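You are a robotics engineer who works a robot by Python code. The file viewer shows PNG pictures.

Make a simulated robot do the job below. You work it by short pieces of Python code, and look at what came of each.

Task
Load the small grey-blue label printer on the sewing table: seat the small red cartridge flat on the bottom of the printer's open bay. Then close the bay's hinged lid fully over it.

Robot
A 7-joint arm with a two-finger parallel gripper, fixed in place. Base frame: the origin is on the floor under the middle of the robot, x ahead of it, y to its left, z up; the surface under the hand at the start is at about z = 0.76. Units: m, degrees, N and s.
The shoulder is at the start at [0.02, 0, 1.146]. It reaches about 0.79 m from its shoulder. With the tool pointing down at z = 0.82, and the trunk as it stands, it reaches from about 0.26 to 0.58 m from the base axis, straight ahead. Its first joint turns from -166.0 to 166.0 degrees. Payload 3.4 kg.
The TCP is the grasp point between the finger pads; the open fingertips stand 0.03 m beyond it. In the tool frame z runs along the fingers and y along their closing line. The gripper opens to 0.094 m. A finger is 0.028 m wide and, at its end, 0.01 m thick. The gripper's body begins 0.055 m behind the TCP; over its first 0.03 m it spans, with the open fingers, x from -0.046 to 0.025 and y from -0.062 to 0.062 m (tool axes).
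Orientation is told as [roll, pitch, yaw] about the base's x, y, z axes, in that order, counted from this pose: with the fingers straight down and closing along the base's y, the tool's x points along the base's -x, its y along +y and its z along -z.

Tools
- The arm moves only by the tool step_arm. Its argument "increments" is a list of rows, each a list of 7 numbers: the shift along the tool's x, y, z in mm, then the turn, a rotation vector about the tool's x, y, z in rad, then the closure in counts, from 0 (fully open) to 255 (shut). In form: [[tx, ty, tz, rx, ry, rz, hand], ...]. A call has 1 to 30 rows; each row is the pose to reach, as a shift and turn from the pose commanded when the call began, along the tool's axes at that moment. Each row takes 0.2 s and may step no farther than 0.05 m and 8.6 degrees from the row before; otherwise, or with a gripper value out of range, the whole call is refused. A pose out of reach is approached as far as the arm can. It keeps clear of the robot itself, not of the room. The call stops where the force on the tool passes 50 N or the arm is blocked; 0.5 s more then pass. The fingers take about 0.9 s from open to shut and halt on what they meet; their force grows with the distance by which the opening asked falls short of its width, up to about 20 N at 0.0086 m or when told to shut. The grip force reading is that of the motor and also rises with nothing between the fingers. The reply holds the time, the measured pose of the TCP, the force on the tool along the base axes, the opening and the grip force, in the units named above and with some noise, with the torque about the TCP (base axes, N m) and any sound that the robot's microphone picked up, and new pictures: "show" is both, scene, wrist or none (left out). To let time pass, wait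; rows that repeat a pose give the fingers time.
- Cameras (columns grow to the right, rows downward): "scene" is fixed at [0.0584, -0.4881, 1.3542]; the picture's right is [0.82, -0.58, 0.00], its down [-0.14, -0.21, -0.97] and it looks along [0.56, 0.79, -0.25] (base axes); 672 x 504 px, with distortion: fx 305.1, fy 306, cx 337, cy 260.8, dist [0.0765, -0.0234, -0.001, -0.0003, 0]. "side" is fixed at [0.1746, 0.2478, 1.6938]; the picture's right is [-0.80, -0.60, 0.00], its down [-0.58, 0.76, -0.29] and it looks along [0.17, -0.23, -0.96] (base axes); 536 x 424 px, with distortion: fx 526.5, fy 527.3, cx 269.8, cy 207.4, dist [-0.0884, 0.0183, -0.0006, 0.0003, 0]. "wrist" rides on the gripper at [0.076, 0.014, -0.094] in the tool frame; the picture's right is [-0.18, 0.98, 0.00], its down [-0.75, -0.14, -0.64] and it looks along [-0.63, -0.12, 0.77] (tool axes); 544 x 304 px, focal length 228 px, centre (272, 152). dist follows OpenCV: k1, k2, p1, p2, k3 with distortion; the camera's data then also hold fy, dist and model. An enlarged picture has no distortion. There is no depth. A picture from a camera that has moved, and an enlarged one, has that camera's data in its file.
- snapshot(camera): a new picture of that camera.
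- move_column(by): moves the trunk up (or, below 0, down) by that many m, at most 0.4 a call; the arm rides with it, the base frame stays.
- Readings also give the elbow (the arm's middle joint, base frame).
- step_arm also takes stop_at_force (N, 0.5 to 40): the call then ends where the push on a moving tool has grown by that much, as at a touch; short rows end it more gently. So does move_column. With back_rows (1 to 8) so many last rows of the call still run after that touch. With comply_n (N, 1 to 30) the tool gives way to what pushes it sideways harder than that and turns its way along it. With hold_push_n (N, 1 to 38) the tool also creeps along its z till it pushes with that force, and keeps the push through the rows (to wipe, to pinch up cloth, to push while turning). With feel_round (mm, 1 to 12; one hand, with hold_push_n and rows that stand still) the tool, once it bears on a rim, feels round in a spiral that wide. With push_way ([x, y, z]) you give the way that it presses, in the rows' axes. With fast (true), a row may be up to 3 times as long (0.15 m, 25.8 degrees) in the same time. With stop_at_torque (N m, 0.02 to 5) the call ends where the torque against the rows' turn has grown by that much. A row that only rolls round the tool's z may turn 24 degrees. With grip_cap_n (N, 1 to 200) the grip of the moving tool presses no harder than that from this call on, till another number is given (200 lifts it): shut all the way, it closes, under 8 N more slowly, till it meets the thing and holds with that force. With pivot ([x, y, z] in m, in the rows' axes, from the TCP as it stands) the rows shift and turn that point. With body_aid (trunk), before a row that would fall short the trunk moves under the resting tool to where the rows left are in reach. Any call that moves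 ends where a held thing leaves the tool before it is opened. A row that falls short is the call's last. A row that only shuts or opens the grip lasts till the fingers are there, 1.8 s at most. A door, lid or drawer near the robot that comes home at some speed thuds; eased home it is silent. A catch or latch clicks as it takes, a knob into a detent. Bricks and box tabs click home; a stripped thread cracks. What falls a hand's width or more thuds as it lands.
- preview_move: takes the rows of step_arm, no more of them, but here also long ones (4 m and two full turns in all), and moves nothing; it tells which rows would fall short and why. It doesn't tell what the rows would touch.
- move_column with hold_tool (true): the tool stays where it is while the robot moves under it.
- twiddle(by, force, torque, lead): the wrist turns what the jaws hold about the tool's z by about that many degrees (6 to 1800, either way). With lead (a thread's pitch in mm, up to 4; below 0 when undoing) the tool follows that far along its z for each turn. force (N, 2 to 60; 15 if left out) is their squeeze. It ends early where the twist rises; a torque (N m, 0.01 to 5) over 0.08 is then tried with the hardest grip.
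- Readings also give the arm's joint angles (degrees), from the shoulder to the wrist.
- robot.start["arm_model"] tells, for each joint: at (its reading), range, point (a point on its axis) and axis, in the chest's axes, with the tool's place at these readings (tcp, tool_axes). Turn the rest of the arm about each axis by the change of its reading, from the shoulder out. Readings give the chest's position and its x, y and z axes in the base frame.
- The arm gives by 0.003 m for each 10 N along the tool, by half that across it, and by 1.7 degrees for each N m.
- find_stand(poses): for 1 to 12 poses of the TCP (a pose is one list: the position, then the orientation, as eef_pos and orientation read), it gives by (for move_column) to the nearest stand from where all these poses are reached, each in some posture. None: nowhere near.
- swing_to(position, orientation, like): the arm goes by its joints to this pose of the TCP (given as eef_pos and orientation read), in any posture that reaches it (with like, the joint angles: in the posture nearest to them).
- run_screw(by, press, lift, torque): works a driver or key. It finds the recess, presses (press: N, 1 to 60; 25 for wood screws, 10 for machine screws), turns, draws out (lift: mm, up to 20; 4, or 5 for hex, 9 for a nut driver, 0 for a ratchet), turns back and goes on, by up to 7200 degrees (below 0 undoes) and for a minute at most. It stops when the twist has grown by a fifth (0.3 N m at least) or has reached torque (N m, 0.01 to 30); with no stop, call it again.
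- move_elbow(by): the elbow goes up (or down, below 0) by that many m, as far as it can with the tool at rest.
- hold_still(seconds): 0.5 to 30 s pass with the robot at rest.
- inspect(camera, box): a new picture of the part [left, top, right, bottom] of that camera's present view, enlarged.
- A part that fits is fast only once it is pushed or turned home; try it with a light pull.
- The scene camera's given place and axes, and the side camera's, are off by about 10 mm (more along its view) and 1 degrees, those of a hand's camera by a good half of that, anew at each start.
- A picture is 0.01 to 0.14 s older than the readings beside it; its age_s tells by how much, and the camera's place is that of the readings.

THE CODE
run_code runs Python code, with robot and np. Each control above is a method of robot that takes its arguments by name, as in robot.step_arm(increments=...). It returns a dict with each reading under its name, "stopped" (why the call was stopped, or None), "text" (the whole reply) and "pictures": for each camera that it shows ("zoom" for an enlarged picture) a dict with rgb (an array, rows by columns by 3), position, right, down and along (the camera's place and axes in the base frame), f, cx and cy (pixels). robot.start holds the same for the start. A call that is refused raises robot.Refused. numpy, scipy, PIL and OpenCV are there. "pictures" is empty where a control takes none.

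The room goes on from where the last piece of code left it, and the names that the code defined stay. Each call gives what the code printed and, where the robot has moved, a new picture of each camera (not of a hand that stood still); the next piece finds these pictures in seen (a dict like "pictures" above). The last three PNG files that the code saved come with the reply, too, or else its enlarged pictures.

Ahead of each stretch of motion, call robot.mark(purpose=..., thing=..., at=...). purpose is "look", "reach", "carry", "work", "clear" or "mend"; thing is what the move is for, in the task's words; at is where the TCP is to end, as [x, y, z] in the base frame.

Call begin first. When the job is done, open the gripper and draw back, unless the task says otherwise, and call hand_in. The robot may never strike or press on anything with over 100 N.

Request:
begin()

```text
The code runs in /workdir/runs/start0.
t: 0.0
eef_pos: [0.449, 0.029, 1.0834]
orientation: [0.0, 0.1, 0.0]
wrist_force: [0.8, 0.7, -0.2]
moment: [-0.02, 0.02, -0.04]
grip_width: 0.0941
grasp_force: 0.0
joint angles: [-4.0, 31.1, -0.5, 92.8, -0.4, 56.0, 3.9]
elbow: [0.2167, 0.0133, 1.3995]
trunk travel left (down, up): [-0.265, 0.12]
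chest position: [0.0018, 0.0005, 1.1457]
chest axes: [[1.0, 0.0, -0.0016], [0.0, 1.0, -0.0008], [0.0016, 0.0008, 1.0]]
at 0 s; pictures: scene, wrist, side
```

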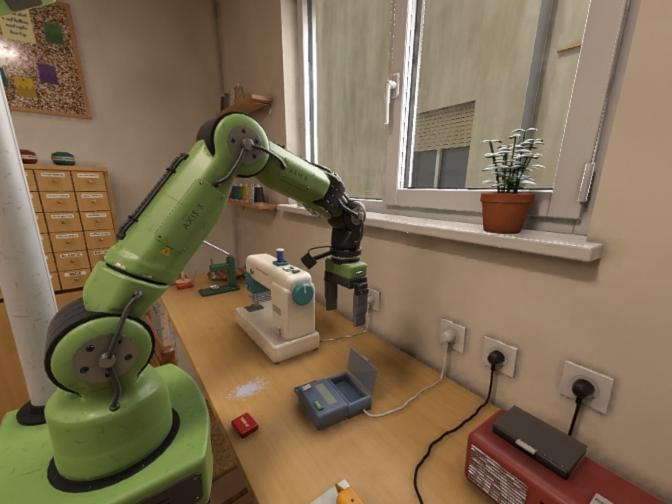

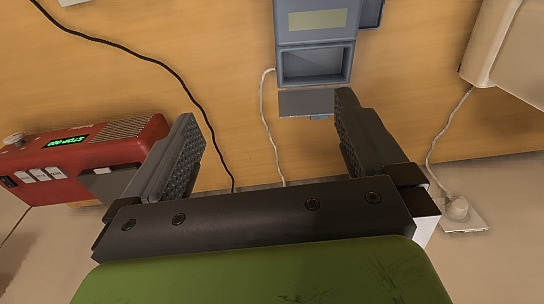

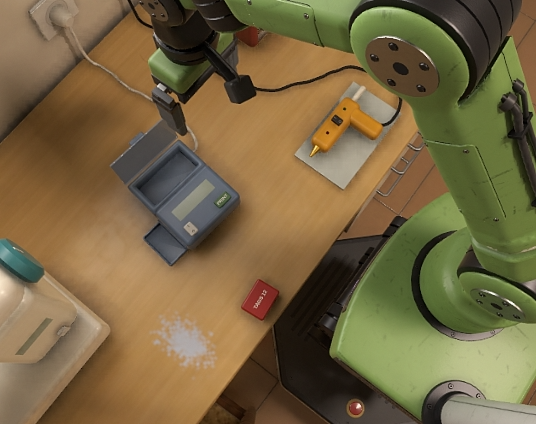

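```python
from PIL import Image
import json
print(robot.start.keys())
for k,v in robot.start['pictures'].items():
    print(k,{a:b for a,b in v.items() if a!='rgb'})
print(robot.start['arm_model'])
Z={}
def zoom(cam,box,name):
    r=robot.inspect(camera=cam,box=box)
    p=r['pictures']['zoom']
    Z[name]=p
    Image.fromarray(p['rgb']).save(name+'.png')
    print(name,p['rgb'].shape,{a:b for a,b in p.items() if a!='rgb'})
    return p
zoom('side',[100,110,260,275],'s_pr')
zoom('side',[220,260,300,340],'s_ca')
zoom('scene',[280,340,390,440],'c_pr')
```

```text
dict_keys(['stopped', 'text', 't', 'eef_pos', 'orientation', 'wrist_force', 'moment', 'grip_width', 'grasp_force', 'joint angles', 'elbow', 'trunk travel left (down, up)', 'chest position', 'chest axes', 'pictures', 'arm_model'])
scene {'position': array([ 0.0584, -0.4881,  1.3542]), 'right': array([ 0.8169, -0.5768,  0.    ]), 'down': array([-0.145 , -0.2053, -0.9679]), 'along': array([ 0.5583,  0.7906, -0.2513]), 'f': 305.1, 'cx': 337.0, 'cy': 260.8, 'fy': 306.0, 'dist': array([ 0.0765, -0.0234, -0.001 , -0.0003,  0.    ]), 'model': 'radial', 'age_s': 0.098}
wrist {'position': array([0.3729, 0.0418, 1.1752]), 'right': array([ 1.831e-01,  9.831e-01, -9.000e-04]), 'down': array([ 0.7533, -0.1397,  0.6426]), 'along': array([ 0.6316, -0.1183, -0.7662]), 'f': 228.0, 'cx': 272.0, 'cy': 152.0, 'age_s': 0.081}
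side {'position': array([0.1746, 0.2478, 1.6938]), 'right': array([-0.7982, -0.6024,  0.    ]), 'down': array([-0.5768,  0.7642, -0.2885]), 'along': array([ 0.1738, -0.2303, -0.9575]), 'f': 526.5, 'cx': 269.8, 'cy': 207.4, 'fy': 527.3, 'dist': array([-0.0884,  0.0183, -0.0006,  0.0003,  0.    ]), 'model': 'radial', 'age_s': 0.082}
{'at': [-3.97, 31.14, -0.45, 92.77, -0.42, 56.05, 3.93], 'range': [[-164.0, 164.0], [-84.0, 118.0], [-147.0, 147.0], [2.0, 147.0], [-84.0, 84.0], [-115.0, 115.0], [-172.0, 172.0]], 'point': [[0.0184, -0.0008, -0.1535], [0.0182, -0.0009, 0.0008], [0.0679, 0.0024, 0.0835], [0.2133, 0.0121, 0.2588], [0.3861, 0.0227, 0.1843], [0.4456, 0.0268, 0.1444], [0.4457, 0.0269, 0.0744]], 'axis': [[0.0016, 0.0008, -1.0], [-0.0692, 0.9976, 0.0007], [0.5146, 0.0351, 0.8567], [-0.0624, 0.998, -0.0034], [-0.5554, -0.0375, -0.8308], [-0.0685, 0.9977, 0.0007], [0.0022, 0.0008, -1.0]], 'slides': [False, False, False, False, False, False, False], 'tcp': [0.446, 0.027, -0.0606], 'tool_axes': [[-1.0, 0.0, -0.0022], [0.0, 1.0, 0.0008], [0.0022, 0.0008, -1.0]]}
s_pr (421, 536, 3) {'position': array([0.1746, 0.2478, 1.6938]), 'right': array([-0.7982, -0.6024,  0.    ]), 'down': array([-0.5768,  0.7642, -0.2885]), 'along': array([ 0.1738, -0.2303, -0.9575]), 'f': 1330.3, 'cx': 497.4, 'cy': 248.6, 'age_s': 0.082}
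s_ca (421, 536, 3) {'position': array([0.1746, 0.2478, 1.6938]), 'right': array([-0.7982, -0.6024,  0.    ]), 'down': array([-0.5768,  0.7642, -0.2885]), 'along': array([ 0.1738, -0.2303, -0.9575]), 'f': 2745.2, 'cx': 319.5, 'cy': -274.3, 'age_s': 0.082}
c_pr (506, 672, 3) {'position': array([ 0.0584, -0.4881,  1.3542]), 'right': array([ 0.8169, -0.5768,  0.    ]), 'down': array([-0.145 , -0.2053, -0.9679]), 'along': array([ 0.5583,  0.7906, -0.2513]), 'f': 1597.8, 'cx': 346.1, 'cy': -411.0, 'age_s': 0.098}
at 0 s; pictures: s_pr.png, s_ca.png, c_pr.png
```

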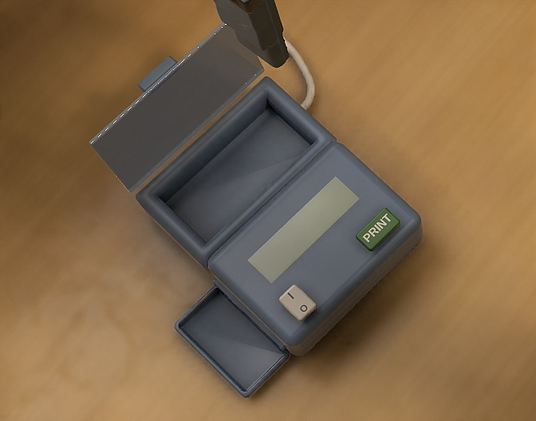

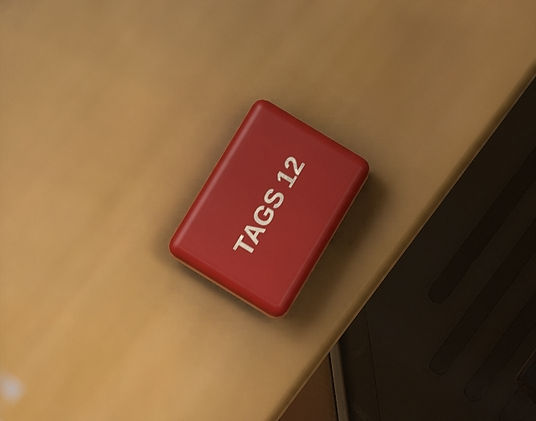

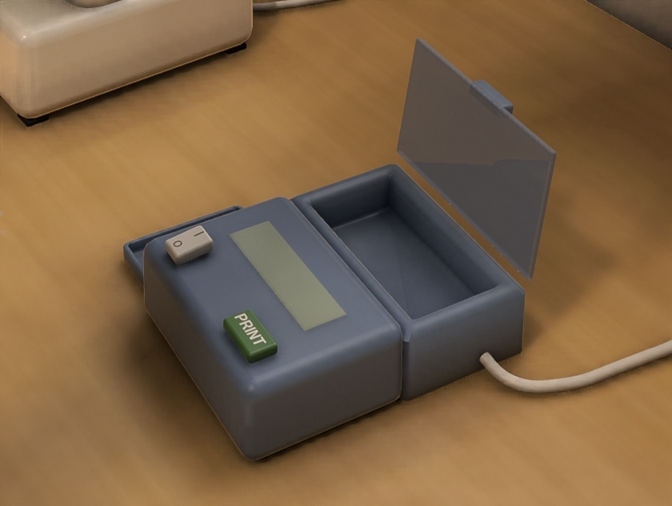

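```python
zoom('scene',[220,400,275,450],'c_ca')
zoom('wrist',[250,0,400,130],'w_pr')
zoom('side',[105,115,215,225],'s_bay')
```

```text
c_ca (506, 672, 3) {'position': array([ 0.0584, -0.4881,  1.3542]), 'right': array([ 0.8169, -0.5768,  0.    ]), 'down': array([-0.145 , -0.2053, -0.9679]), 'along': array([ 0.5583,  0.7906, -0.2513]), 'f': 3203.4, 'cx': 1253.4, 'cy': -1426.1, 'age_s': 0.098}
w_pr (304, 544, 3) {'position': array([0.3729, 0.0418, 1.1752]), 'right': array([ 1.831e-01,  9.831e-01, -9.000e-04]), 'down': array([ 0.7533, -0.1397,  0.6426]), 'along': array([ 0.6316, -0.1183, -0.7662]), 'f': 533.3, 'cx': 148.1, 'cy': 355.4, 'age_s': 0.081}
s_bay (421, 536, 3) {'position': array([0.1746, 0.2478, 1.6938]), 'right': array([-0.7982, -0.6024,  0.    ]), 'down': array([-0.5768,  0.7642, -0.2885]), 'along': array([ 0.1738, -0.2303, -0.9575]), 'f': 1997.5, 'cx': 688.2, 'cy': 353.8, 'age_s': 0.082}
at 0 s; pictures: c_ca.png, w_pr.png, s_bay.png
```

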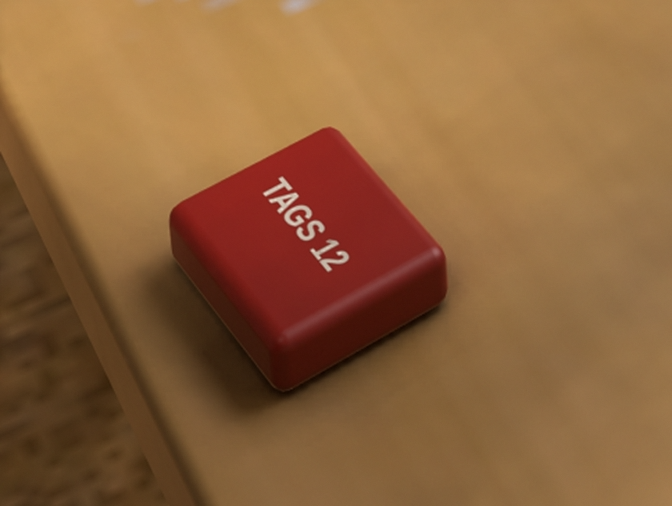

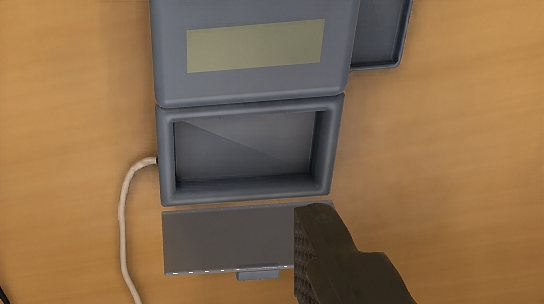

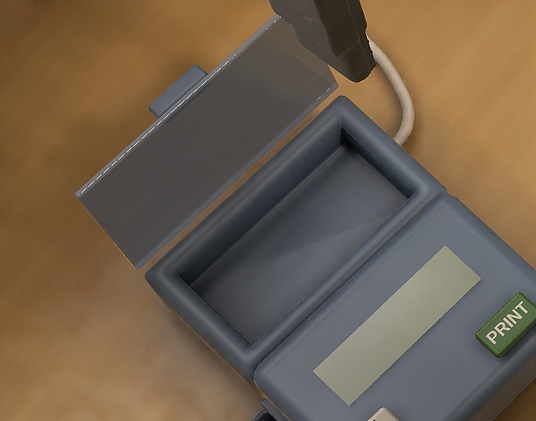

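```python
def ray(p,uv):
    d=np.array(p['along'])+np.array(p['right'])*(uv[0]-p['cx'])/p['f']+np.array(p['down'])*(uv[1]-p['cy'])/p.get('fy',p['f'])
    return np.array(p['position']),d/np.linalg.norm(d)
def proj(p,X):
    d=np.array(X)-p['position']
    return np.array([p['cx']+p['f']*(d@p['right'])/(d@p['along']),p['cy']+p.get('fy',p['f'])*(d@p['down'])/(d@p['along'])])
def tri(obs):
    A=np.zeros((3,3));b=np.zeros(3);rs=[]
    for n,uv in obs:
        o,d=ray(Z[n],uv);M=np.eye(3)-np.outer(d,d);A+=M;b+=M@o;rs.append((o,M))
    X=np.linalg.solve(A,b)
    return X,[round(1000*np.linalg.norm(M@(X-o)),1) for o,M in rs]
def onz(n,uv,z):
    o,d=ray(Z[n],uv);return o+d*(z-o[2])/d[2]
np.set_printoptions(precision=4,suppress=True)
OBS={
'disp_fr':[('s_pr',(335,177)),('c_pr',(346,315)),('w_pr',(187,73))],
'disp_nr':[('s_pr',(359,198)),('c_pr',(305,329)),('w_pr',(186,30))],
'disp_nl':[('s_pr',(270,282)),('c_pr',(230,233)),('w_pr',(325,18))],
'disp_fl':[('s_pr',(247,259)),('c_pr',(267,222)),('w_pr',(320,62))],
'lid_tl':[('s_pr',(90,142)),('c_pr',(417,39))],
'lid_tr':[('c_pr',(556,153)),('w_pr',(164,275))],
'lid_bl':[('s_pr',(129,192)),('c_pr',(397,151)),('w_pr',(333,201))],
'lid_br':[('s_pr',(264,71)),('c_pr',(532,278)),('w_pr',(162,211))],
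'ca_fr':[('s_ca',(262,98)),('c_ca',(445,252))],
'ca_nr':[('s_ca',(370,165)),('c_ca',(278,342))],
'ca_nl':[('s_ca',(280,319)),('c_ca',(168,212))],
'ca_fl':[('s_ca',(167,249)),('c_ca',(331,125))],
}
for k,o in OBS.items():
    print(k,*tri(o))
    if len(o)==3:
        print('   ',tri(o[:2])[0],tri(o[1:])[0],tri([o[0],o[2]])[0])
zoom('scene',[315,255,385,335],'c_gr')
zoom('side',[140,50,240,150],'s_gr')
```

```text
disp_fr [0.4529 0.0583 0.81  ] [np.float64(6.5), np.float64(7.2), np.float64(7.6)]
    [0.4536 0.0636 0.8078] [0.4474 0.0532 0.8164] [0.4659 0.0533 0.7741]
disp_nr [0.4298 0.0606 0.811 ] [np.float64(6.1), np.float64(6.9), np.float64(7.4)]
    [0.4303 0.0657 0.8091] [0.425  0.0558 0.8168] [0.4395 0.0564 0.7817]
disp_nl [0.4397 0.1442 0.8083] [np.float64(7.5), np.float64(8.5), np.float64(9.6)]
    [0.44   0.1504 0.8084] [0.4325 0.1351 0.8185] [0.4505 0.1438 0.7782]
disp_fl [0.4625 0.1416 0.8079] [np.float64(7.8), np.float64(9.4), np.float64(9.4)]
    [0.4625 0.1476 0.808 ] [0.4544 0.1328 0.8179] [0.4754 0.141  0.7769]
lid_tl [0.572  0.1572 0.8778] [np.float64(7.7), np.float64(7.7)]
lid_tr [0.5462 0.0197 0.8859] [np.float64(1.9), np.float64(1.9)]
lid_bl [0.559  0.1539 0.8071] [np.float64(9.3), np.float64(9.2), np.float64(10.1)]
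    [0.5604 0.1603 0.8072] [0.5438 0.1407 0.8227] [0.5815 0.1544 0.7671]
lid_br [0.5434 0.0267 0.8104] [np.float64(7.4), np.float64(4.6), np.float64(6.7)]
    [0.5468 0.0312 0.8077] [0.5353 0.0217 0.8174] [0.5715 0.0164 0.7518]
ca_fr [0.2736 0.1437 0.7757] [np.float64(4.5), np.float64(4.5)]
ca_nr [0.2316 0.1397 0.7757] [np.float64(4.2), np.float64(4.2)]
ca_nl [0.2247 0.1977 0.773 ] [np.float64(4.7), np.float64(4.7)]
ca_fl [0.2676 0.2024 0.7741] [np.float64(5.4), np.float64(5.4)]
c_gr (506, 672, 3) {'position': array([ 0.0584, -0.4881,  1.3542]), 'right': array([ 0.8169, -0.5768,  0.    ]), 'down': array([-0.145 , -0.2053, -0.9679]), 'along': array([ 0.5583,  0.7906, -0.2513]), 'f': 1940.6, 'cx': 253.4, 'cy': 36.7, 'age_s': 0.098}
s_gr (421, 536, 3) {'position': array([0.1746, 0.2478, 1.6938]), 'right': array([-0.7982, -0.6024,  0.    ]), 'down': array([-0.5768,  0.7642, -0.2885]), 'along': array([ 0.1738, -0.2303, -0.9575]), 'f': 2179.1, 'cx': 601.9, 'cy': 658.6, 'age_s': 0.082}
at 0 s; pictures: c_gr.png, s_gr.png
```

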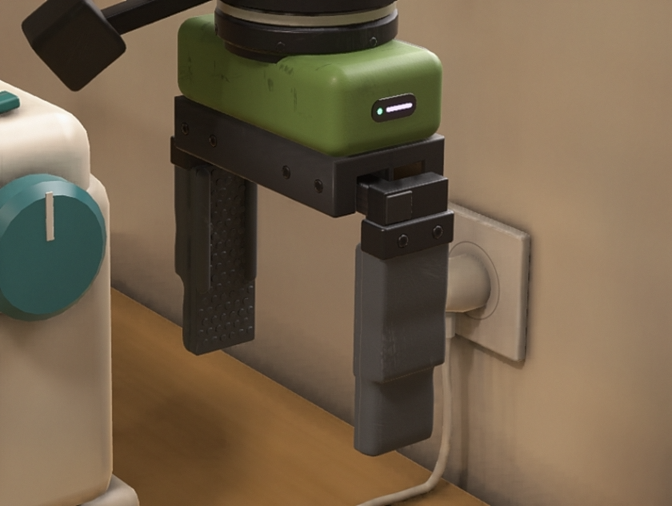

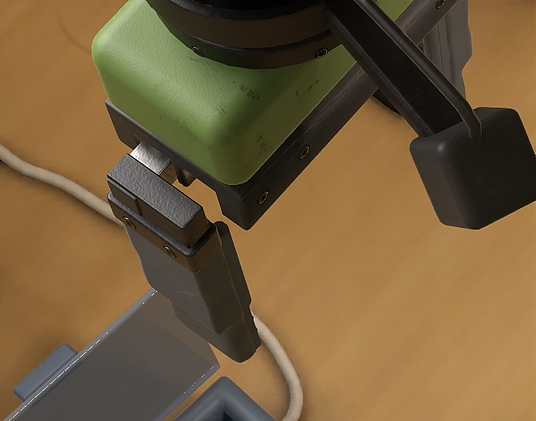

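```python
from scipy.spatial.transform import Rotation as Rot
import cv2
R0=np.diag([-1.,1,-1])
def Rtool(rpy): return Rot.from_euler('xyz',rpy,degrees=True).as_matrix()@R0
p0=np.array(robot.start['eef_pos']);Rt0=Rtool(robot.start['orientation'])
def big(name,box=None,s=2,pts=[],out=None,grid=True,gamma=1.0):
    im=Z[name]['rgb']
    if box is None: box=[0,0,im.shape[1],im.shape[0]]
    c=im[box[1]:box[3],box[0]:box[2]]
    c=(255*(c/255.)**gamma).astype(np.uint8)
    c=cv2.resize(c,None,fx=s,fy=s,interpolation=cv2.INTER_CUBIC)
    for q in pts:
        cv2.circle(c,(int(round((q[0]-box[0]+.5)*s-.5)),int(round((q[1]-box[1]+.5)*s-.5))),2,(0,255,255),-1)
    Image.fromarray(c).save(out or name+'_b.png')
zoom('wrist',[90,70,450,270],'w_gr')
F=[p0+Rt0@np.array([x,y,0.03]) for x in(-.014,.014) for y in (-.057,-.047,.047,.057)]
for n in ['c_gr','s_gr','w_gr']:
    pts=[proj(Z[n],f) for f in F];print(n,np.round(pts,1).tolist())
    big(n,pts=pts,gamma=0.7)
```

```text
w_gr (304, 544, 3) {'position': array([0.3729, 0.0418, 1.1752]), 'right': array([ 0.1831,  0.9831, -0.0009]), 'down': array([ 0.7533, -0.1397,  0.6426]), 'along': array([ 0.6316, -0.1183, -0.7662]), 'f': 344.6, 'cx': 275.0, 'cy': 124.8, 'age_s': 0.081}
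c_gr [[443.3, 439.4], [424.4, 428.8], [266.6, 339.7], [251.7, 331.2], [379.5, 461.1], [361.0, 450.0], [206.3, 356.8], [191.6, 348.0]]
s_gr [[410.0, 82.0], [391.2, 103.2], [209.2, 308.8], [189.2, 331.4], [476.1, 126.8], [457.5, 148.2], [276.2, 356.7], [256.3, 379.6]]
w_gr [[161.9, 123.3], [182.6, 120.2], [393.4, 88.9], [417.7, 85.3], [135.1, 71.5], [158.2, 67.6], [396.0, 27.4], [423.7, 22.8]]
at 0 s; pictures: c_gr_b.png, s_gr_b.png, w_gr_b.png
```

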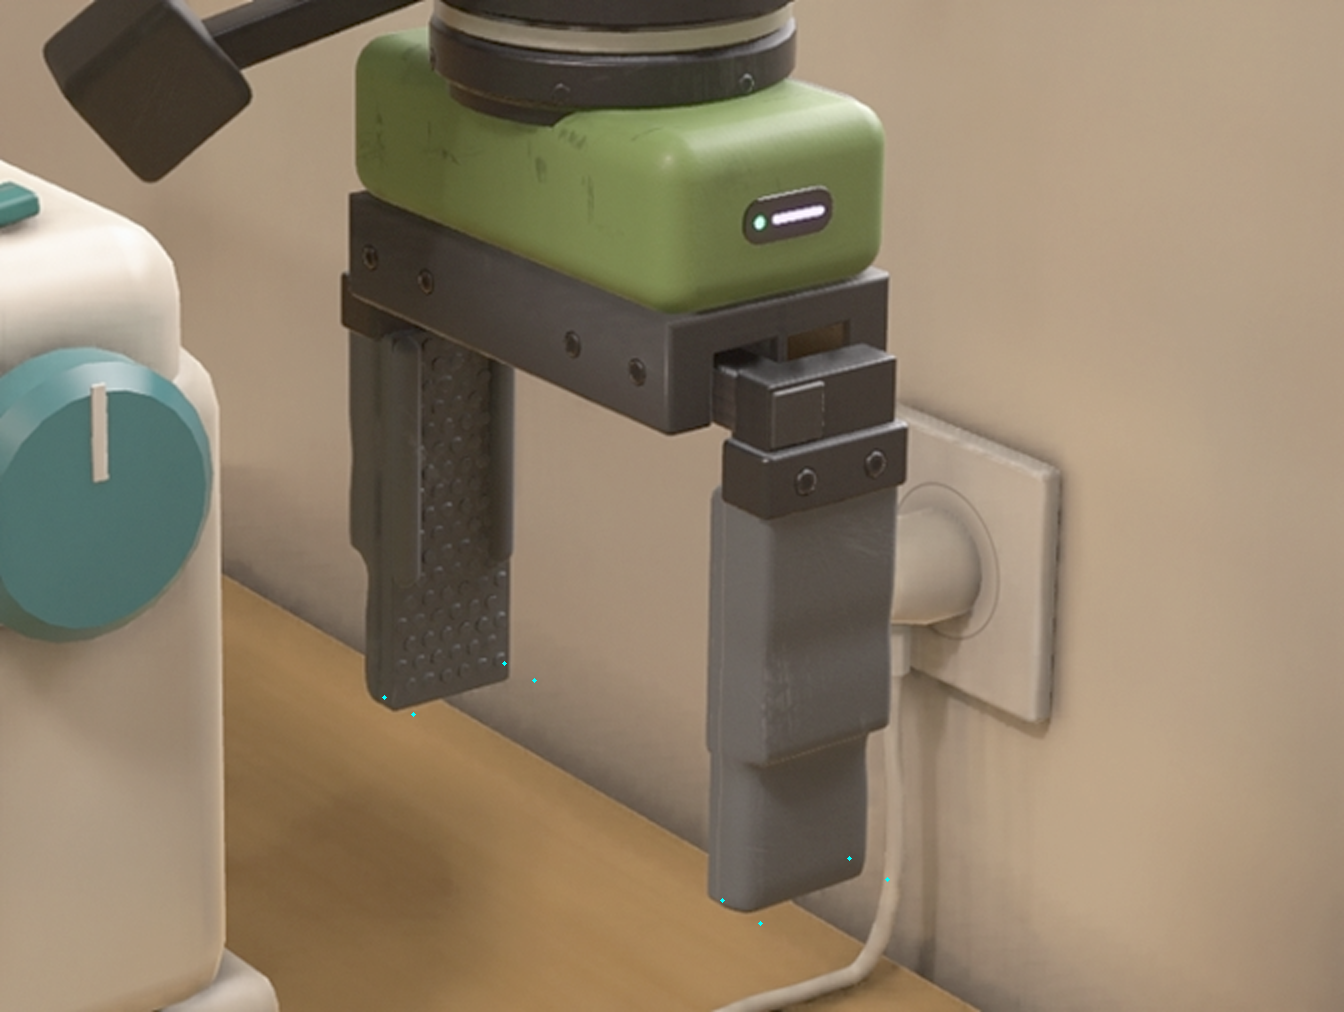

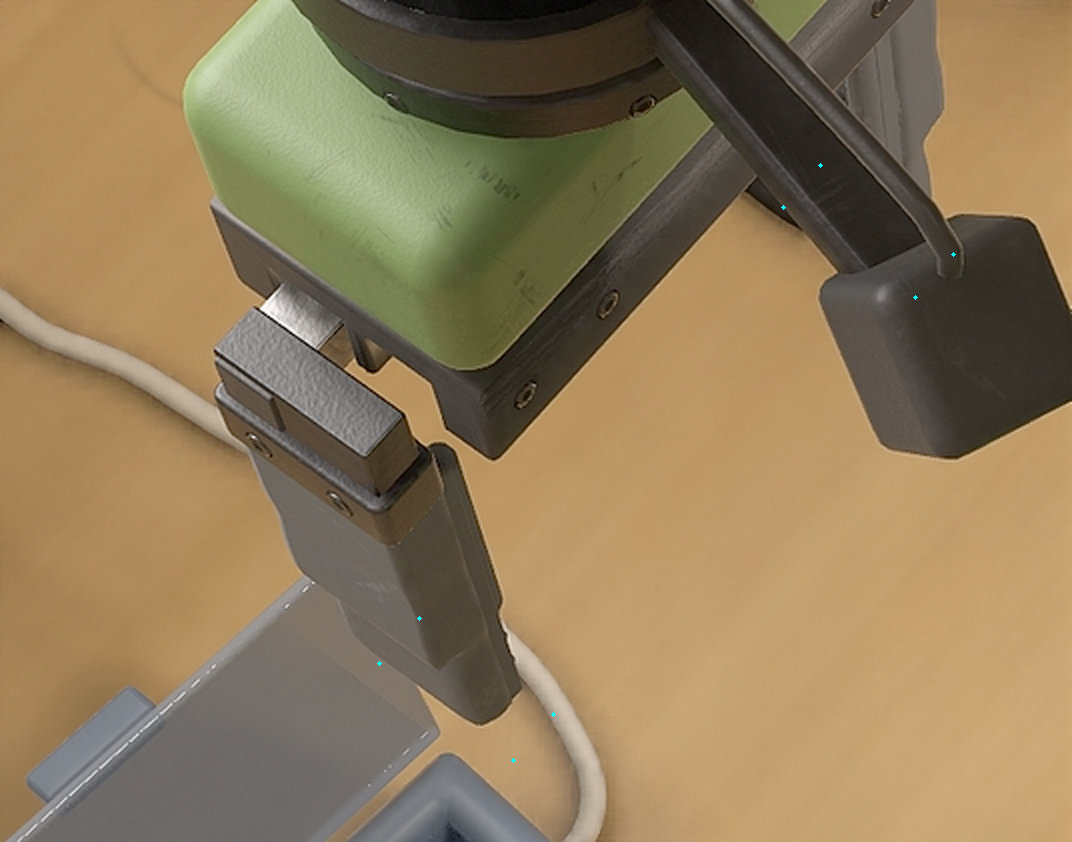

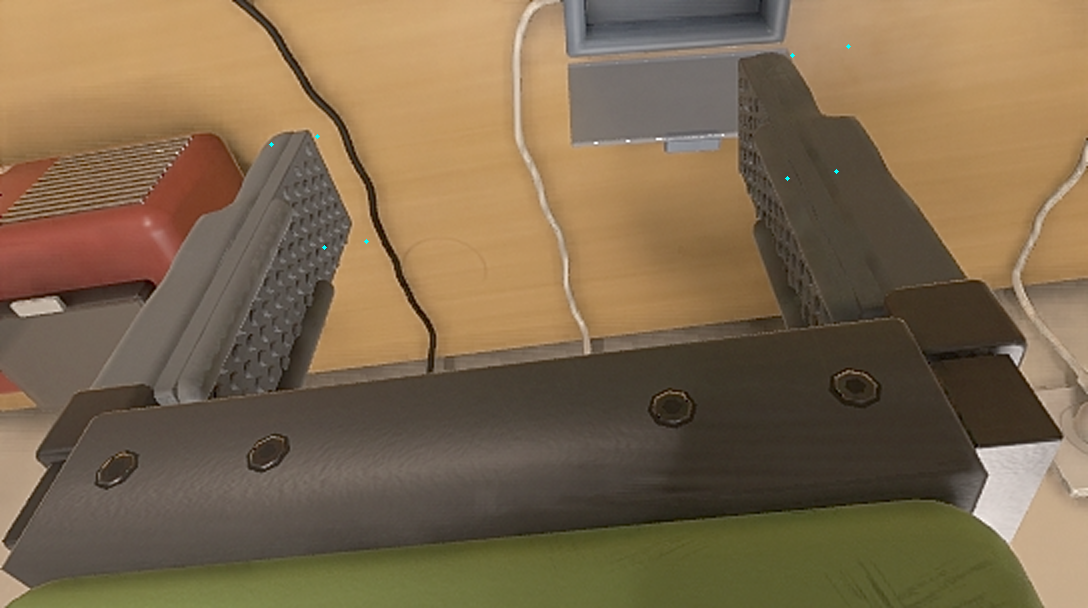

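```python
from scipy.optimize import least_squares
CAM={n:{'s':'side','c':'scene','w':'wrist'}[n[0]] for n in Z}
POSE={n:(p0,Rt0) for n in Z}
h=lambda u,v,s=2,o=(0,0):((u+.5)/s-.5+o[0],(v+.5)/s-.5+o[1])
TOBS=[('w_gr','tip-+',h(309,130)),('w_gr','tip--',h(351,224)),('w_gr','tip++',h(739,59)),('w_gr','tip+-',h(739,172)),
('w_gr','so-',h(116,468)),('w_gr','si-',h(268,452)),('w_gr','si+',h(672,408)),('w_gr','so+',h(855,387)),('w_gr','bc-',h(91,415)),('w_gr','bc+',h(903,319)),
('c_gr','tip++',h(396,711)),('c_gr','tip+-',h(509,680)),('c_gr','tip-+',h(709,895)),('c_gr','so+',h(370,257)),('c_gr','si+',h(425,281)),('c_gr','si-',h(572,344)),('c_gr','so-',h(638,371)),('c_gr','bc-',h(669,434)),('c_gr','bc+',h(351,291)),
('s_gr','so+',h(526,395)),('s_gr','si+',h(608,304)),('s_gr','so-',h(881,6)),('s_gr','bc+',h(495,460)),('s_gr','tip++',h(521,690))]
g0=np.array([.0125,.047,.03,.025,.04,.025,-.06,.05,-.055]);gs=np.array([.002,.002,.001,.002,.01,.01,.01,.01,.003])
def tl(k,g):
    sg=lambda c:1 if c=='+' else -1
    if k[:3]=='tip': return np.array([sg(k[4])*g[0],sg(k[3])*g[1],g[2]])
    if k[:2]=='so': return np.array([g[3],sg(k[2])*g[4],g[6]])
    if k[:2]=='si': return np.array([g[3],sg(k[2])*g[5],g[6]])
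    if k[:2]=='bc': return np.array([g[3],sg(k[2])*g[7],g[8]])
ci={'scene':0,'side':1,'wrist':2}
def corr(n,C):
    p=Z[n];c=C[ci[CAM[n]]]
    A=np.array([p['right'],p['down'],p['along']]).T
    A2=A@Rot.from_rotvec(c[3:]).as_matrix()
    q=dict(p);q['position']=np.array(p['position'])+A@c[:3];q['right'],q['down'],q['along']=A2.T
    return q
def BA(extra=None,verbose=True):
    global C,G,W
    ks=list(OBS)
    x0=np.r_[np.zeros(18),g0,np.concatenate([tri(OBS[k])[0] for k in ks])]
    sig=np.array([[.007,.007,.012,.012,.012,.012]]*2+[[.004,.004,.007,.007,.007,.007]])
    def res(x,det=False):
        C=x[:18].reshape(3,6);g=x[18:27];W=dict(zip(ks,x[27:].reshape(-1,3)))
        used={n for k in ks for n,_ in OBS[k]}|{t[0] for t in TOBS}
        cs={n:corr(n,C) for n in used}
        r=[(C/sig).ravel(),(g-g0)/gs];D=[]
        for n,k,uv in TOBS:
            e=proj(cs[n],POSE[n][0]+POSE[n][1]@tl(k,g))-uv;r.append(e/(2.5 if k[:3]=='tip' else 1.5));D.append((n,k,e))
        for k in ks:
            for n,uv in OBS[k]:
                e=proj(cs[n],W[k])-uv;r.append(e/(5 if k[:3]=='ca_' else 1.));D.append((n,k,e))
        if extra: r.append(np.array(extra(W)))
        return D if det else np.concatenate(r)
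    s=least_squares(res,x0,x_scale=0.01,loss='soft_l1',f_scale=2)
    C=s.x[:18].reshape(3,6);G=s.x[18:27];W=dict(zip(ks,s.x[27:].reshape(-1,3)))
    sd=np.sqrt(np.diag(np.linalg.inv(s.jac.T@s.jac)))
    print('cost',s.cost);print(C,G)
    for i,k in enumerate(ks): print(k,W[k],sd[27+3*i:30+3*i])
    if verbose:
        for n,k,e in res(s.x,True):
            if np.abs(e).max()>1.5: print('  res',n,k,e.round(1))
ex=lambda W:[(W['disp_fr'][2]-W['disp_fl'][2])/.0005,(W['disp_nr'][2]-W['disp_nl'][2])/.0005,(W['lid_bl'][2]-W['lid_br'][2])/.0005,(W['lid_tl'][2]-W['lid_tr'][2])/.0005]
BA(ex)
```

```text
cost 19.042220447935673
[[-0.007   0.0037 -0.0005  0.0042  0.0148  0.0013]
 [-0.0013  0.0036  0.01    0.0036  0.0088 -0.0169]
 [ 0.0055  0.0042 -0.0146  0.0026  0.0065 -0.0047]] [ 0.0136  0.0474  0.0302  0.024   0.0391  0.0214 -0.063   0.0466 -0.0549]
disp_fr [0.4509 0.0596 0.809 ] [0.0014 0.0011 0.0034]
disp_nr [0.4273 0.0618 0.8107] [0.0014 0.0011 0.0033]
disp_nl [0.4363 0.1454 0.8107] [0.0014 0.0017 0.0034]
disp_fl [0.4595 0.1432 0.8091] [0.0015 0.0017 0.0034]
lid_tl [0.5692 0.1537 0.8763] [0.0019 0.0019 0.0028]
lid_tr [0.5566 0.026  0.8763] [0.0018 0.0011 0.0028]
lid_bl [0.5571 0.156  0.8071] [0.002  0.002  0.0036]
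lid_br [0.5439 0.0282 0.8071] [0.0019 0.0012 0.0036]
ca_fr [0.2714 0.1372 0.7817] [0.0027 0.0023 0.0042]
ca_nr [0.23   0.1329 0.7824] [0.003  0.0023 0.0042]
ca_nl [0.2231 0.1897 0.7803] [0.0031 0.0027 0.0043]
ca_fl [0.2653 0.1948 0.7806] [0.0027 0.0027 0.0042]
  res w_gr tip+- [ 0.2 -2.1]
  res c_gr bc+ [-1.8  0. ]
  res c_pr lid_br [-1.8  0.9]
  res w_pr lid_br [0.  1.6]
  res s_ca ca_nr [-1.4 -1.6]
  res s_ca ca_nl [-1.9 -2.2]
  res c_ca ca_nl [-2.   0.4]
at 0 s; pictures: none, as the robot has not moved
```

```python
def redmask(im):
    f=im.astype(float);r,g,b=f[...,0],f[...,1],f[...,2]
    m=((g/(r+1))<0.47)&(r>35)
    m=cv2.morphologyEx(m.astype(np.uint8),cv2.MORPH_OPEN,np.ones((3,3)))
    n,l,st,_=cv2.connectedComponentsWithStats(m)
    k=1+np.argmax(st[1:,4]);ys,xs=np.nonzero(l==k)
    return cv2.convexHull(np.c_[xs,ys].astype(np.int32))[:,0].astype(float)
angs=np.radians(np.arange(0,360,5));DD=np.c_[np.cos(angs),np.sin(angs)]
def boxsup(cam,x):
    cx,cy,cz,yaw,a,b,hh,r=x
    Rz=Rot.from_euler('z',yaw).as_matrix()
    P=[np.array([cx,cy,cz])+Rz@np.array([i*(a/2-r),j*(b/2-r),k*(hh/2-r)]) for i in(-1,1) for j in(-1,1) for k in(-1,1)]
    uv=np.array([proj(cam,q) for q in P]);dep=np.array([(q-cam['position'])@cam['along'] for q in P])
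    s=uv@DD.T
    t=(s-np.array([cam['cx'],cam['cy']])@DD.T)/cam['f']
    return (s+(r*cam['f']/dep)[:,None]*np.sqrt(1+t*t)).max(0),uv
def fitbox(names,x0):
    S={n:(redmask(Z[n]['rgb'])@DD.T).max(0)+.5 for n in names}
    cs={n:corr(n,C) for n in names}
    def res(x):
        r=[]
        for i,n in enumerate(names):
            off=x[8+2*i:10+2*i];r+= [boxsup(cs[n],x[:8])[0]+DD@off-S[n],off/1.]
        return np.concatenate(r)
    s=least_squares(res,np.r_[x0,np.zeros(2*len(names))],x_scale=np.r_[np.ones(8)*.001,np.ones(2*len(names))],loss='soft_l1')
    print(s.x,np.degrees(s.x[3]),np.std(s.fun));return s.x[:8]
bx=fitbox(['s_ca','c_ca'],[.247,.164,.77,.1,.043,.058,.018,.003])
zoom('scene',[322,345,385,418],'c_bay');CAM['c_bay']='scene'
zoom('wrist',[265,30,365,125],'w_bay');CAM['w_bay']='wrist'
big('c_bay',gamma=.6);big('w_bay',box=[100,0,450,304],s=3,gamma=.6);big('s_bay',gamma=.6)
```

```text
[ 0.2476  0.1634  0.775   0.1108  0.0436  0.0585  0.0152  0.0034  0.355
  0.3816  0.3896 -0.0602] 6.347921443211786 0.7080820258082564
c_bay (506, 672, 3) {'position': array([ 0.0584, -0.4881,  1.3542]), 'right': array([ 0.8169, -0.5768,  0.    ]), 'down': array([-0.145 , -0.2053, -0.9679]), 'along': array([ 0.5583,  0.7906, -0.2513]), 'f': 2182.3, 'cx': 218.7, 'cy': -597.1, 'age_s': 0.098}
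w_bay (304, 544, 3) {'position': array([0.3729, 0.0418, 1.1752]), 'right': array([ 0.1831,  0.9831, -0.0009]), 'down': array([ 0.7533, -0.1397,  0.6426]), 'along': array([ 0.6316, -0.1183, -0.7662]), 'f': 729.7, 'cx': 134.4, 'cy': 390.4, 'age_s': 0.081}
at 0 s; pictures: c_bay_b.png, w_bay_b.png, s_bay_b.png
```

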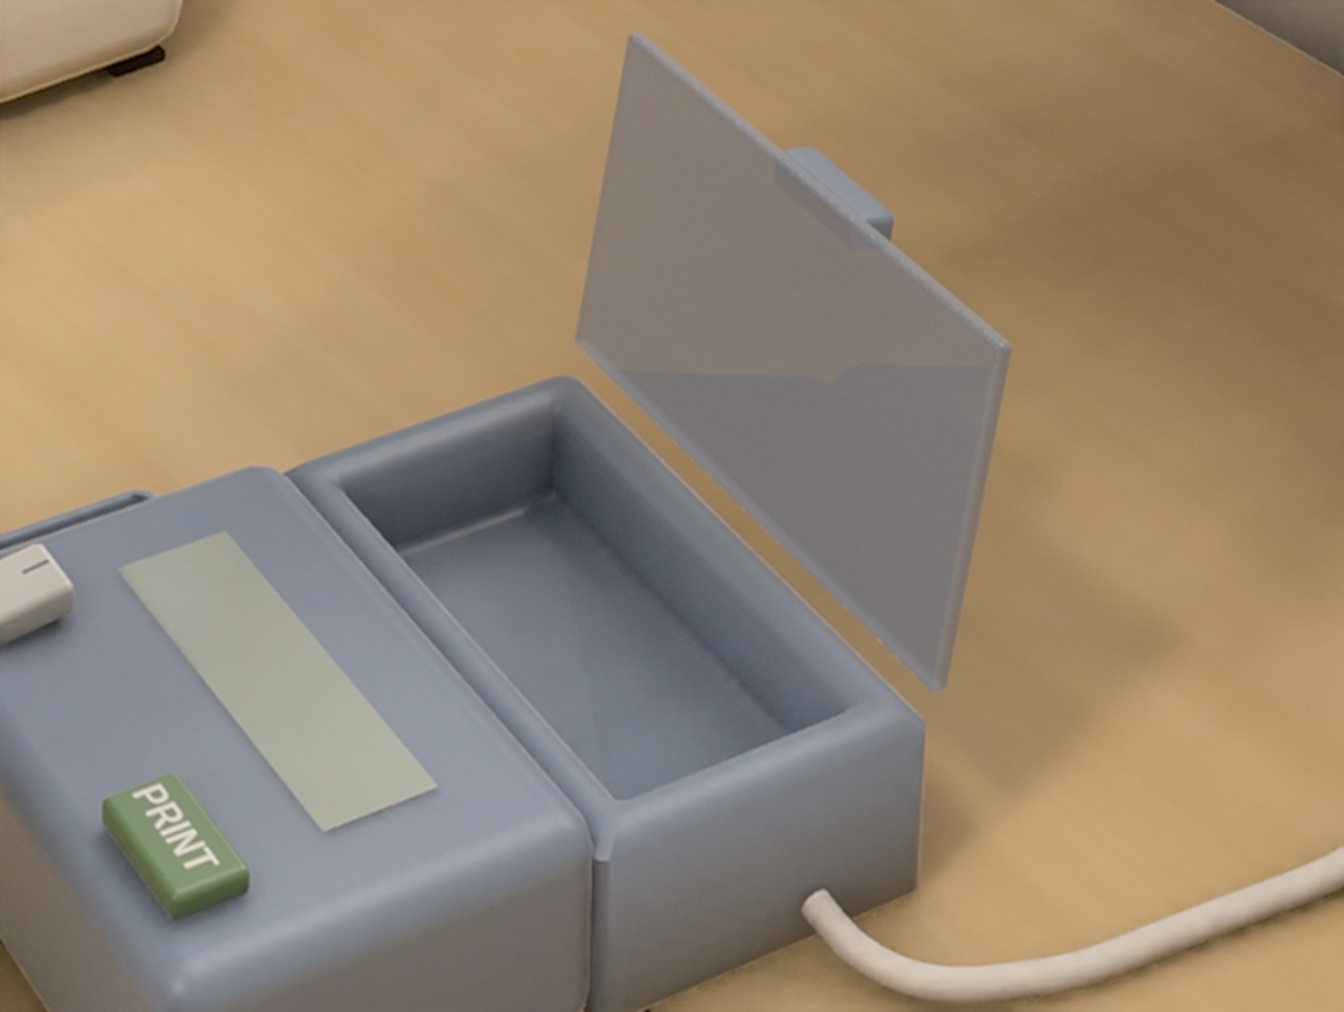

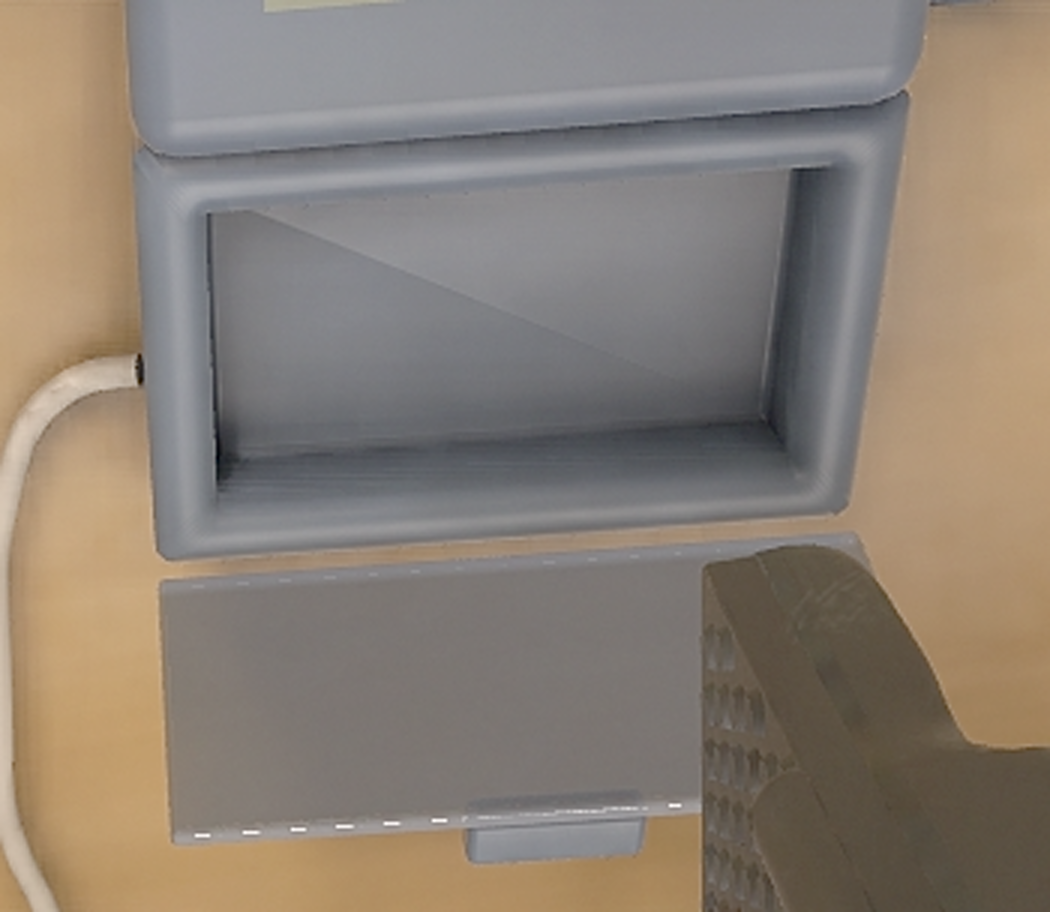

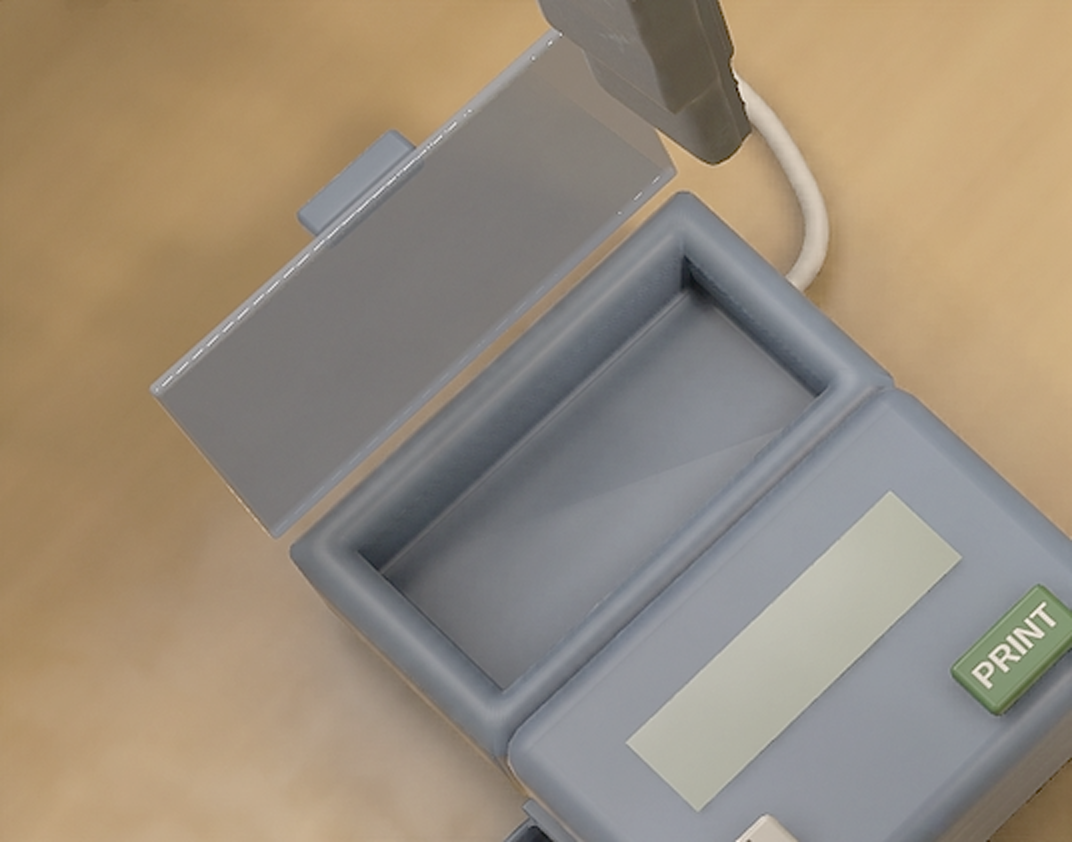

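```python
hw=lambda u,v:h(u,v,3,(100,0))
OBS.update({
'disp_fr':[('s_bay',h(891,490)),('c_bay',h(438,786)),('w_pr',(187,73))],
'disp_nr':[('s_bay',h(962,557)),('c_bay',h(325,831)),('w_pr',(186,30))],
'disp_nl':[('s_bay',h(698,811)),('c_bay',h(117,569)),('w_pr',(325,18))],
'disp_fl':[('s_bay',h(626,743)),('c_bay',h(224,531)),('w_pr',(320,62))],
'lid_tl':[('s_bay',h(151,389)),('c_bay',h(632,34))],
'lid_tr':[('c_bay',h(1008,348)),('w_bay',hw(173,841))],
'lid_bl':[('s_bay',h(274,538)),('c_bay',h(578,341)),('w_bay',hw(858,533))],
'lid_br':[('s_bay',h(677,171)),('c_bay',h(940,691)),('w_bay',hw(160,581))],
'floor_fl':[('c_bay',h(554,497)),('w_bay',hw(766,420))],
'floor_fr':[('s_bay',h(688,287)),('w_bay',hw(222,460))],
})
for k in ['ca_fr','ca_nr','ca_nl','ca_fl']: OBS.pop(k)
BA(ex)
def onzc(n,uv,z):
    o,d=ray(corr(n,C),uv);return o+d*(z-o[2])/d[2]
def baypts():
    zt=W['disp_fr'][2]-.003
    for lab,n,uv in [('nr','s_bay',h(830,392)),('nl','s_bay',h(503,690)),('fl','s_bay',h(358,550)),('nr','c_bay',h(612,800)),('fr','c_bay',h(855,708)),('nl','c_bay',h(340,489)),('nr','w_bay',hw(206,212)),('nl','w_bay',hw(832,166)),('fr','w_bay',hw(217,505))]:
        print(lab,n,onzc(n,uv,zt))
baypts()

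# motion helpers: commanded pose is tracked here
cmd={'p':p0.copy(),'R':Rt0.copy(),'g':0}
def rows_for(path):
    out=[]
    for p,R,g in path:
        out.append(list(1000*cmd['R'].T@(np.array(p)-cmd['p']))+list(Rot.from_matrix(cmd['R'].T@R).as_rotvec())+[int(round(g))])
    return [[float(a) for a in r] for r in out]
def slerp(Ra,Rb,t): return Ra@Rot.from_rotvec(t*Rot.from_matrix(Ra.T@Rb).as_rotvec()).as_matrix()
def bez(P,t):
    P=[np.array(p,float) for p in P]
    while len(P)>1: P=[a*(1-t)+b*t for a,b in zip(P,P[1:])]
    return P[0]
def curve(ctrl,R1,g1,n,start=None,ease=.7):
    st=start or (cmd['p'],cmd['R'],cmd['g'])
    P=[st[0]]+list(ctrl)
    ts=np.linspace(0,1,300);X=np.array([bez(P,t) for t in ts]);L=np.r_[0,np.cumsum(np.linalg.norm(np.diff(X,axis=0),axis=1))]+ts*1e-9
    out=[]
    for i in range(1,n+1):
        u=i/n;s=ease*(3*u*u-2*u**3)+(1-ease)*u
        out.append((bez(P,np.interp(s*L[-1],L,ts)),slerp(st[1],R1,s),st[2]+(g1-st[2])*s))
    return out
def go(path,**kw):
    global last
    r=robot.step_arm(increments=rows_for(path),**kw);last=r
    print(r['text'])
    if r['stopped']:
        cmd.update(p=np.array(r['eef_pos']),R=Rtool(r['orientation']),g=path[-1][2])
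    else: cmd.update(p=np.array(path[-1][0]),R=path[-1][1],g=path[-1][2])
    return r
path=curve([[.29,.15,1.02],[.248,.163,.96],[.248,.163,.86]],Rtool([0,0,6.3]),0,14)
print(robot.preview_move(increments=rows_for(path+[([.248,.163,.793],Rtool([0,0,6.3]),0),([.248,.163,.88],Rtool([0,0,6.3]),0),([.505,.096,.88],Rtool([0,0,-6]),0),([.505,.096,.81],Rtool([0,0,-6]),0),([.505,.096,.93],Rtool([0,0,-6]),0),([.595,.09,.93],Rtool([0,0,-6]),0),([.595,.09,.89],Rtool([0,0,-6]),0)]))['text'])
```

```text
cost 14.549907380574256
[[-0.0065  0.0027 -0.0003  0.0028  0.0139 -0.0004]
 [-0.0009  0.0026  0.0104  0.0019  0.0077 -0.0151]
 [ 0.0054  0.0041 -0.0147  0.0023  0.0074 -0.0045]] [ 0.0136  0.0474  0.0302  0.0241  0.039   0.0214 -0.0631  0.0466 -0.0549]
disp_fr [0.4511 0.0597 0.8091] [0.0014 0.0011 0.0033]
disp_nr [0.4277 0.0621 0.8091] [0.0014 0.001  0.0033]
disp_nl [0.4362 0.1458 0.8091] [0.0014 0.0017 0.0033]
disp_fl [0.4597 0.1436 0.809 ] [0.0014 0.0017 0.0033]
lid_tl [0.5701 0.1544 0.8757] [0.0019 0.0018 0.0028]
lid_tr [0.5569 0.0268 0.8756] [0.0017 0.001  0.0027]
lid_bl [0.5568 0.1557 0.8067] [0.0019 0.0019 0.0035]
lid_br [0.5438 0.0282 0.8068] [0.0018 0.0011 0.0035]
floor_fl [0.5429 0.1447 0.7813] [0.0021 0.002  0.0039]
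floor_fr [0.5343 0.0425 0.7766] [0.0026 0.0013 0.0058]
  res w_gr tip+- [ 0.1 -2.1]
  res c_gr bc- [-1.5 -1. ]
  res c_gr bc+ [-1.7 -0.3]
nr s_bay [0.479  0.0489 0.8061]
nl s_bay [0.4909 0.151  0.8061]
fl s_bay [0.5397 0.1461 0.8061]
nr c_bay [0.4765 0.0414 0.8061]
fr c_bay [0.5287 0.0345 0.8061]
nl c_bay [0.4881 0.1444 0.8061]
nr w_bay [0.4801 0.0463 0.8061]
nl w_bay [0.4911 0.1489 0.8061]
fr w_bay [0.5307 0.0408 0.8061]
would fall short: row 13, 14, 15, 16 (row 13: the arm would meet the robot's body; short by 0.007 m and 0.0 degrees; another posture of the arm reaches the last pose; with body_aid the robot looks for a place from which the rows are in reach)
at 0 s; pictures: scene, wrist, side
```

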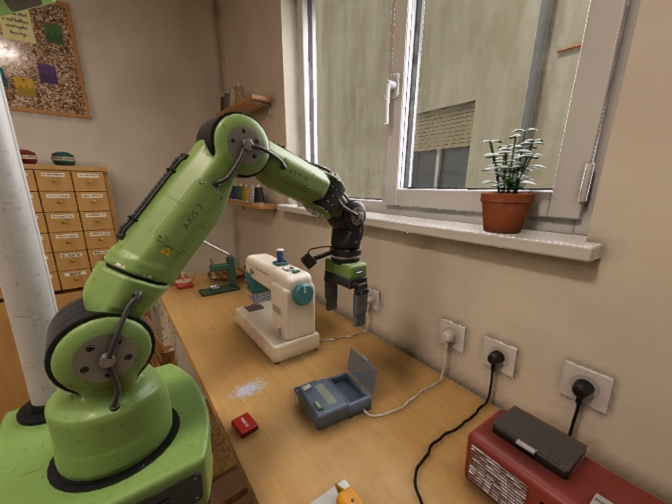

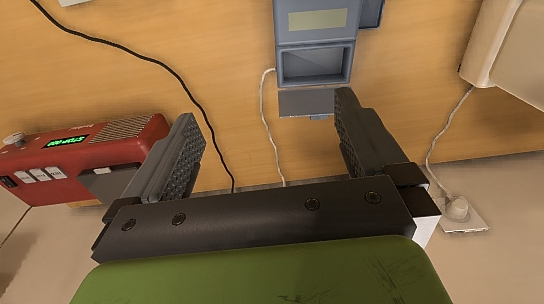

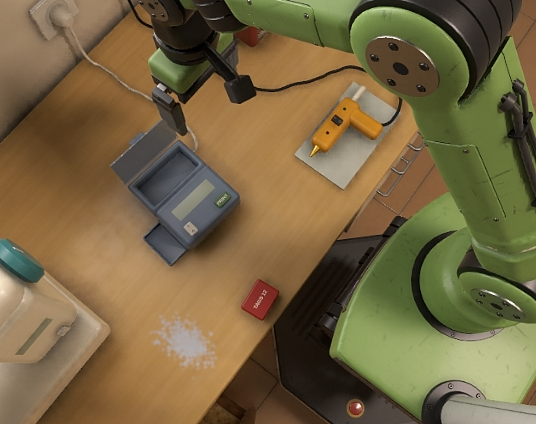

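```python
P_=[[.248,.163,.79,0,0,6.3],[.248,.163,.82,0,0,6.3],[.248,.163,.86,0,0,6.3],[.508,.095,.81,0,0,-6],[.508,.095,.9,0,0,-6],[.595,.09,.92,0,0,-6],[.595,.09,.89,0,0,-6]]
for ps in [P_,P_[:1],P_[:2],P_[:3],P_[3:]]:
    try:
        r=robot.find_stand(poses=ps);print(r['text'])
    except robot.Refused as e: print('ref',e)
for z in [.79,.82,.86,.9,.95]:
  for x in [.248,.26,.28,.30]:
    t=robot.preview_move(increments=rows_for([([.36,.163,z+.03],Rtool([0,0,6.3]),0),([x,.163,z],Rtool([0,0,6.3]),0)]))['text']
    print(z,x,t[:200])
```

```text
by: None
by: 0.0
by: -0.1
by: -0.1
by: None
0.79 0.248 every row is in reach
0.79 0.26 every row is in reach
0.79 0.28 every row is in reach
0.79 0.3 every row is in reach
0.82 0.248 every row is in reach
0.82 0.26 every row is in reach
0.82 0.28 every row is in reach
0.82 0.3 every row is in reach
0.86 0.248 every row is in reach
0.86 0.26 every row is in reach
0.86 0.28 every row is in reach
0.86 0.3 every row is in reach
0.9 0.248 every row is in reach
0.9 0.26 every row is in reach
0.9 0.28 every row is in reach
0.9 0.3 every row is in reach
0.95 0.248 every row is in reach
0.95 0.26 every row is in reach
0.95 0.28 every row is in reach
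0.95 0.3 every row is in reach
at 0 s; pictures: scene, wrist, side
```

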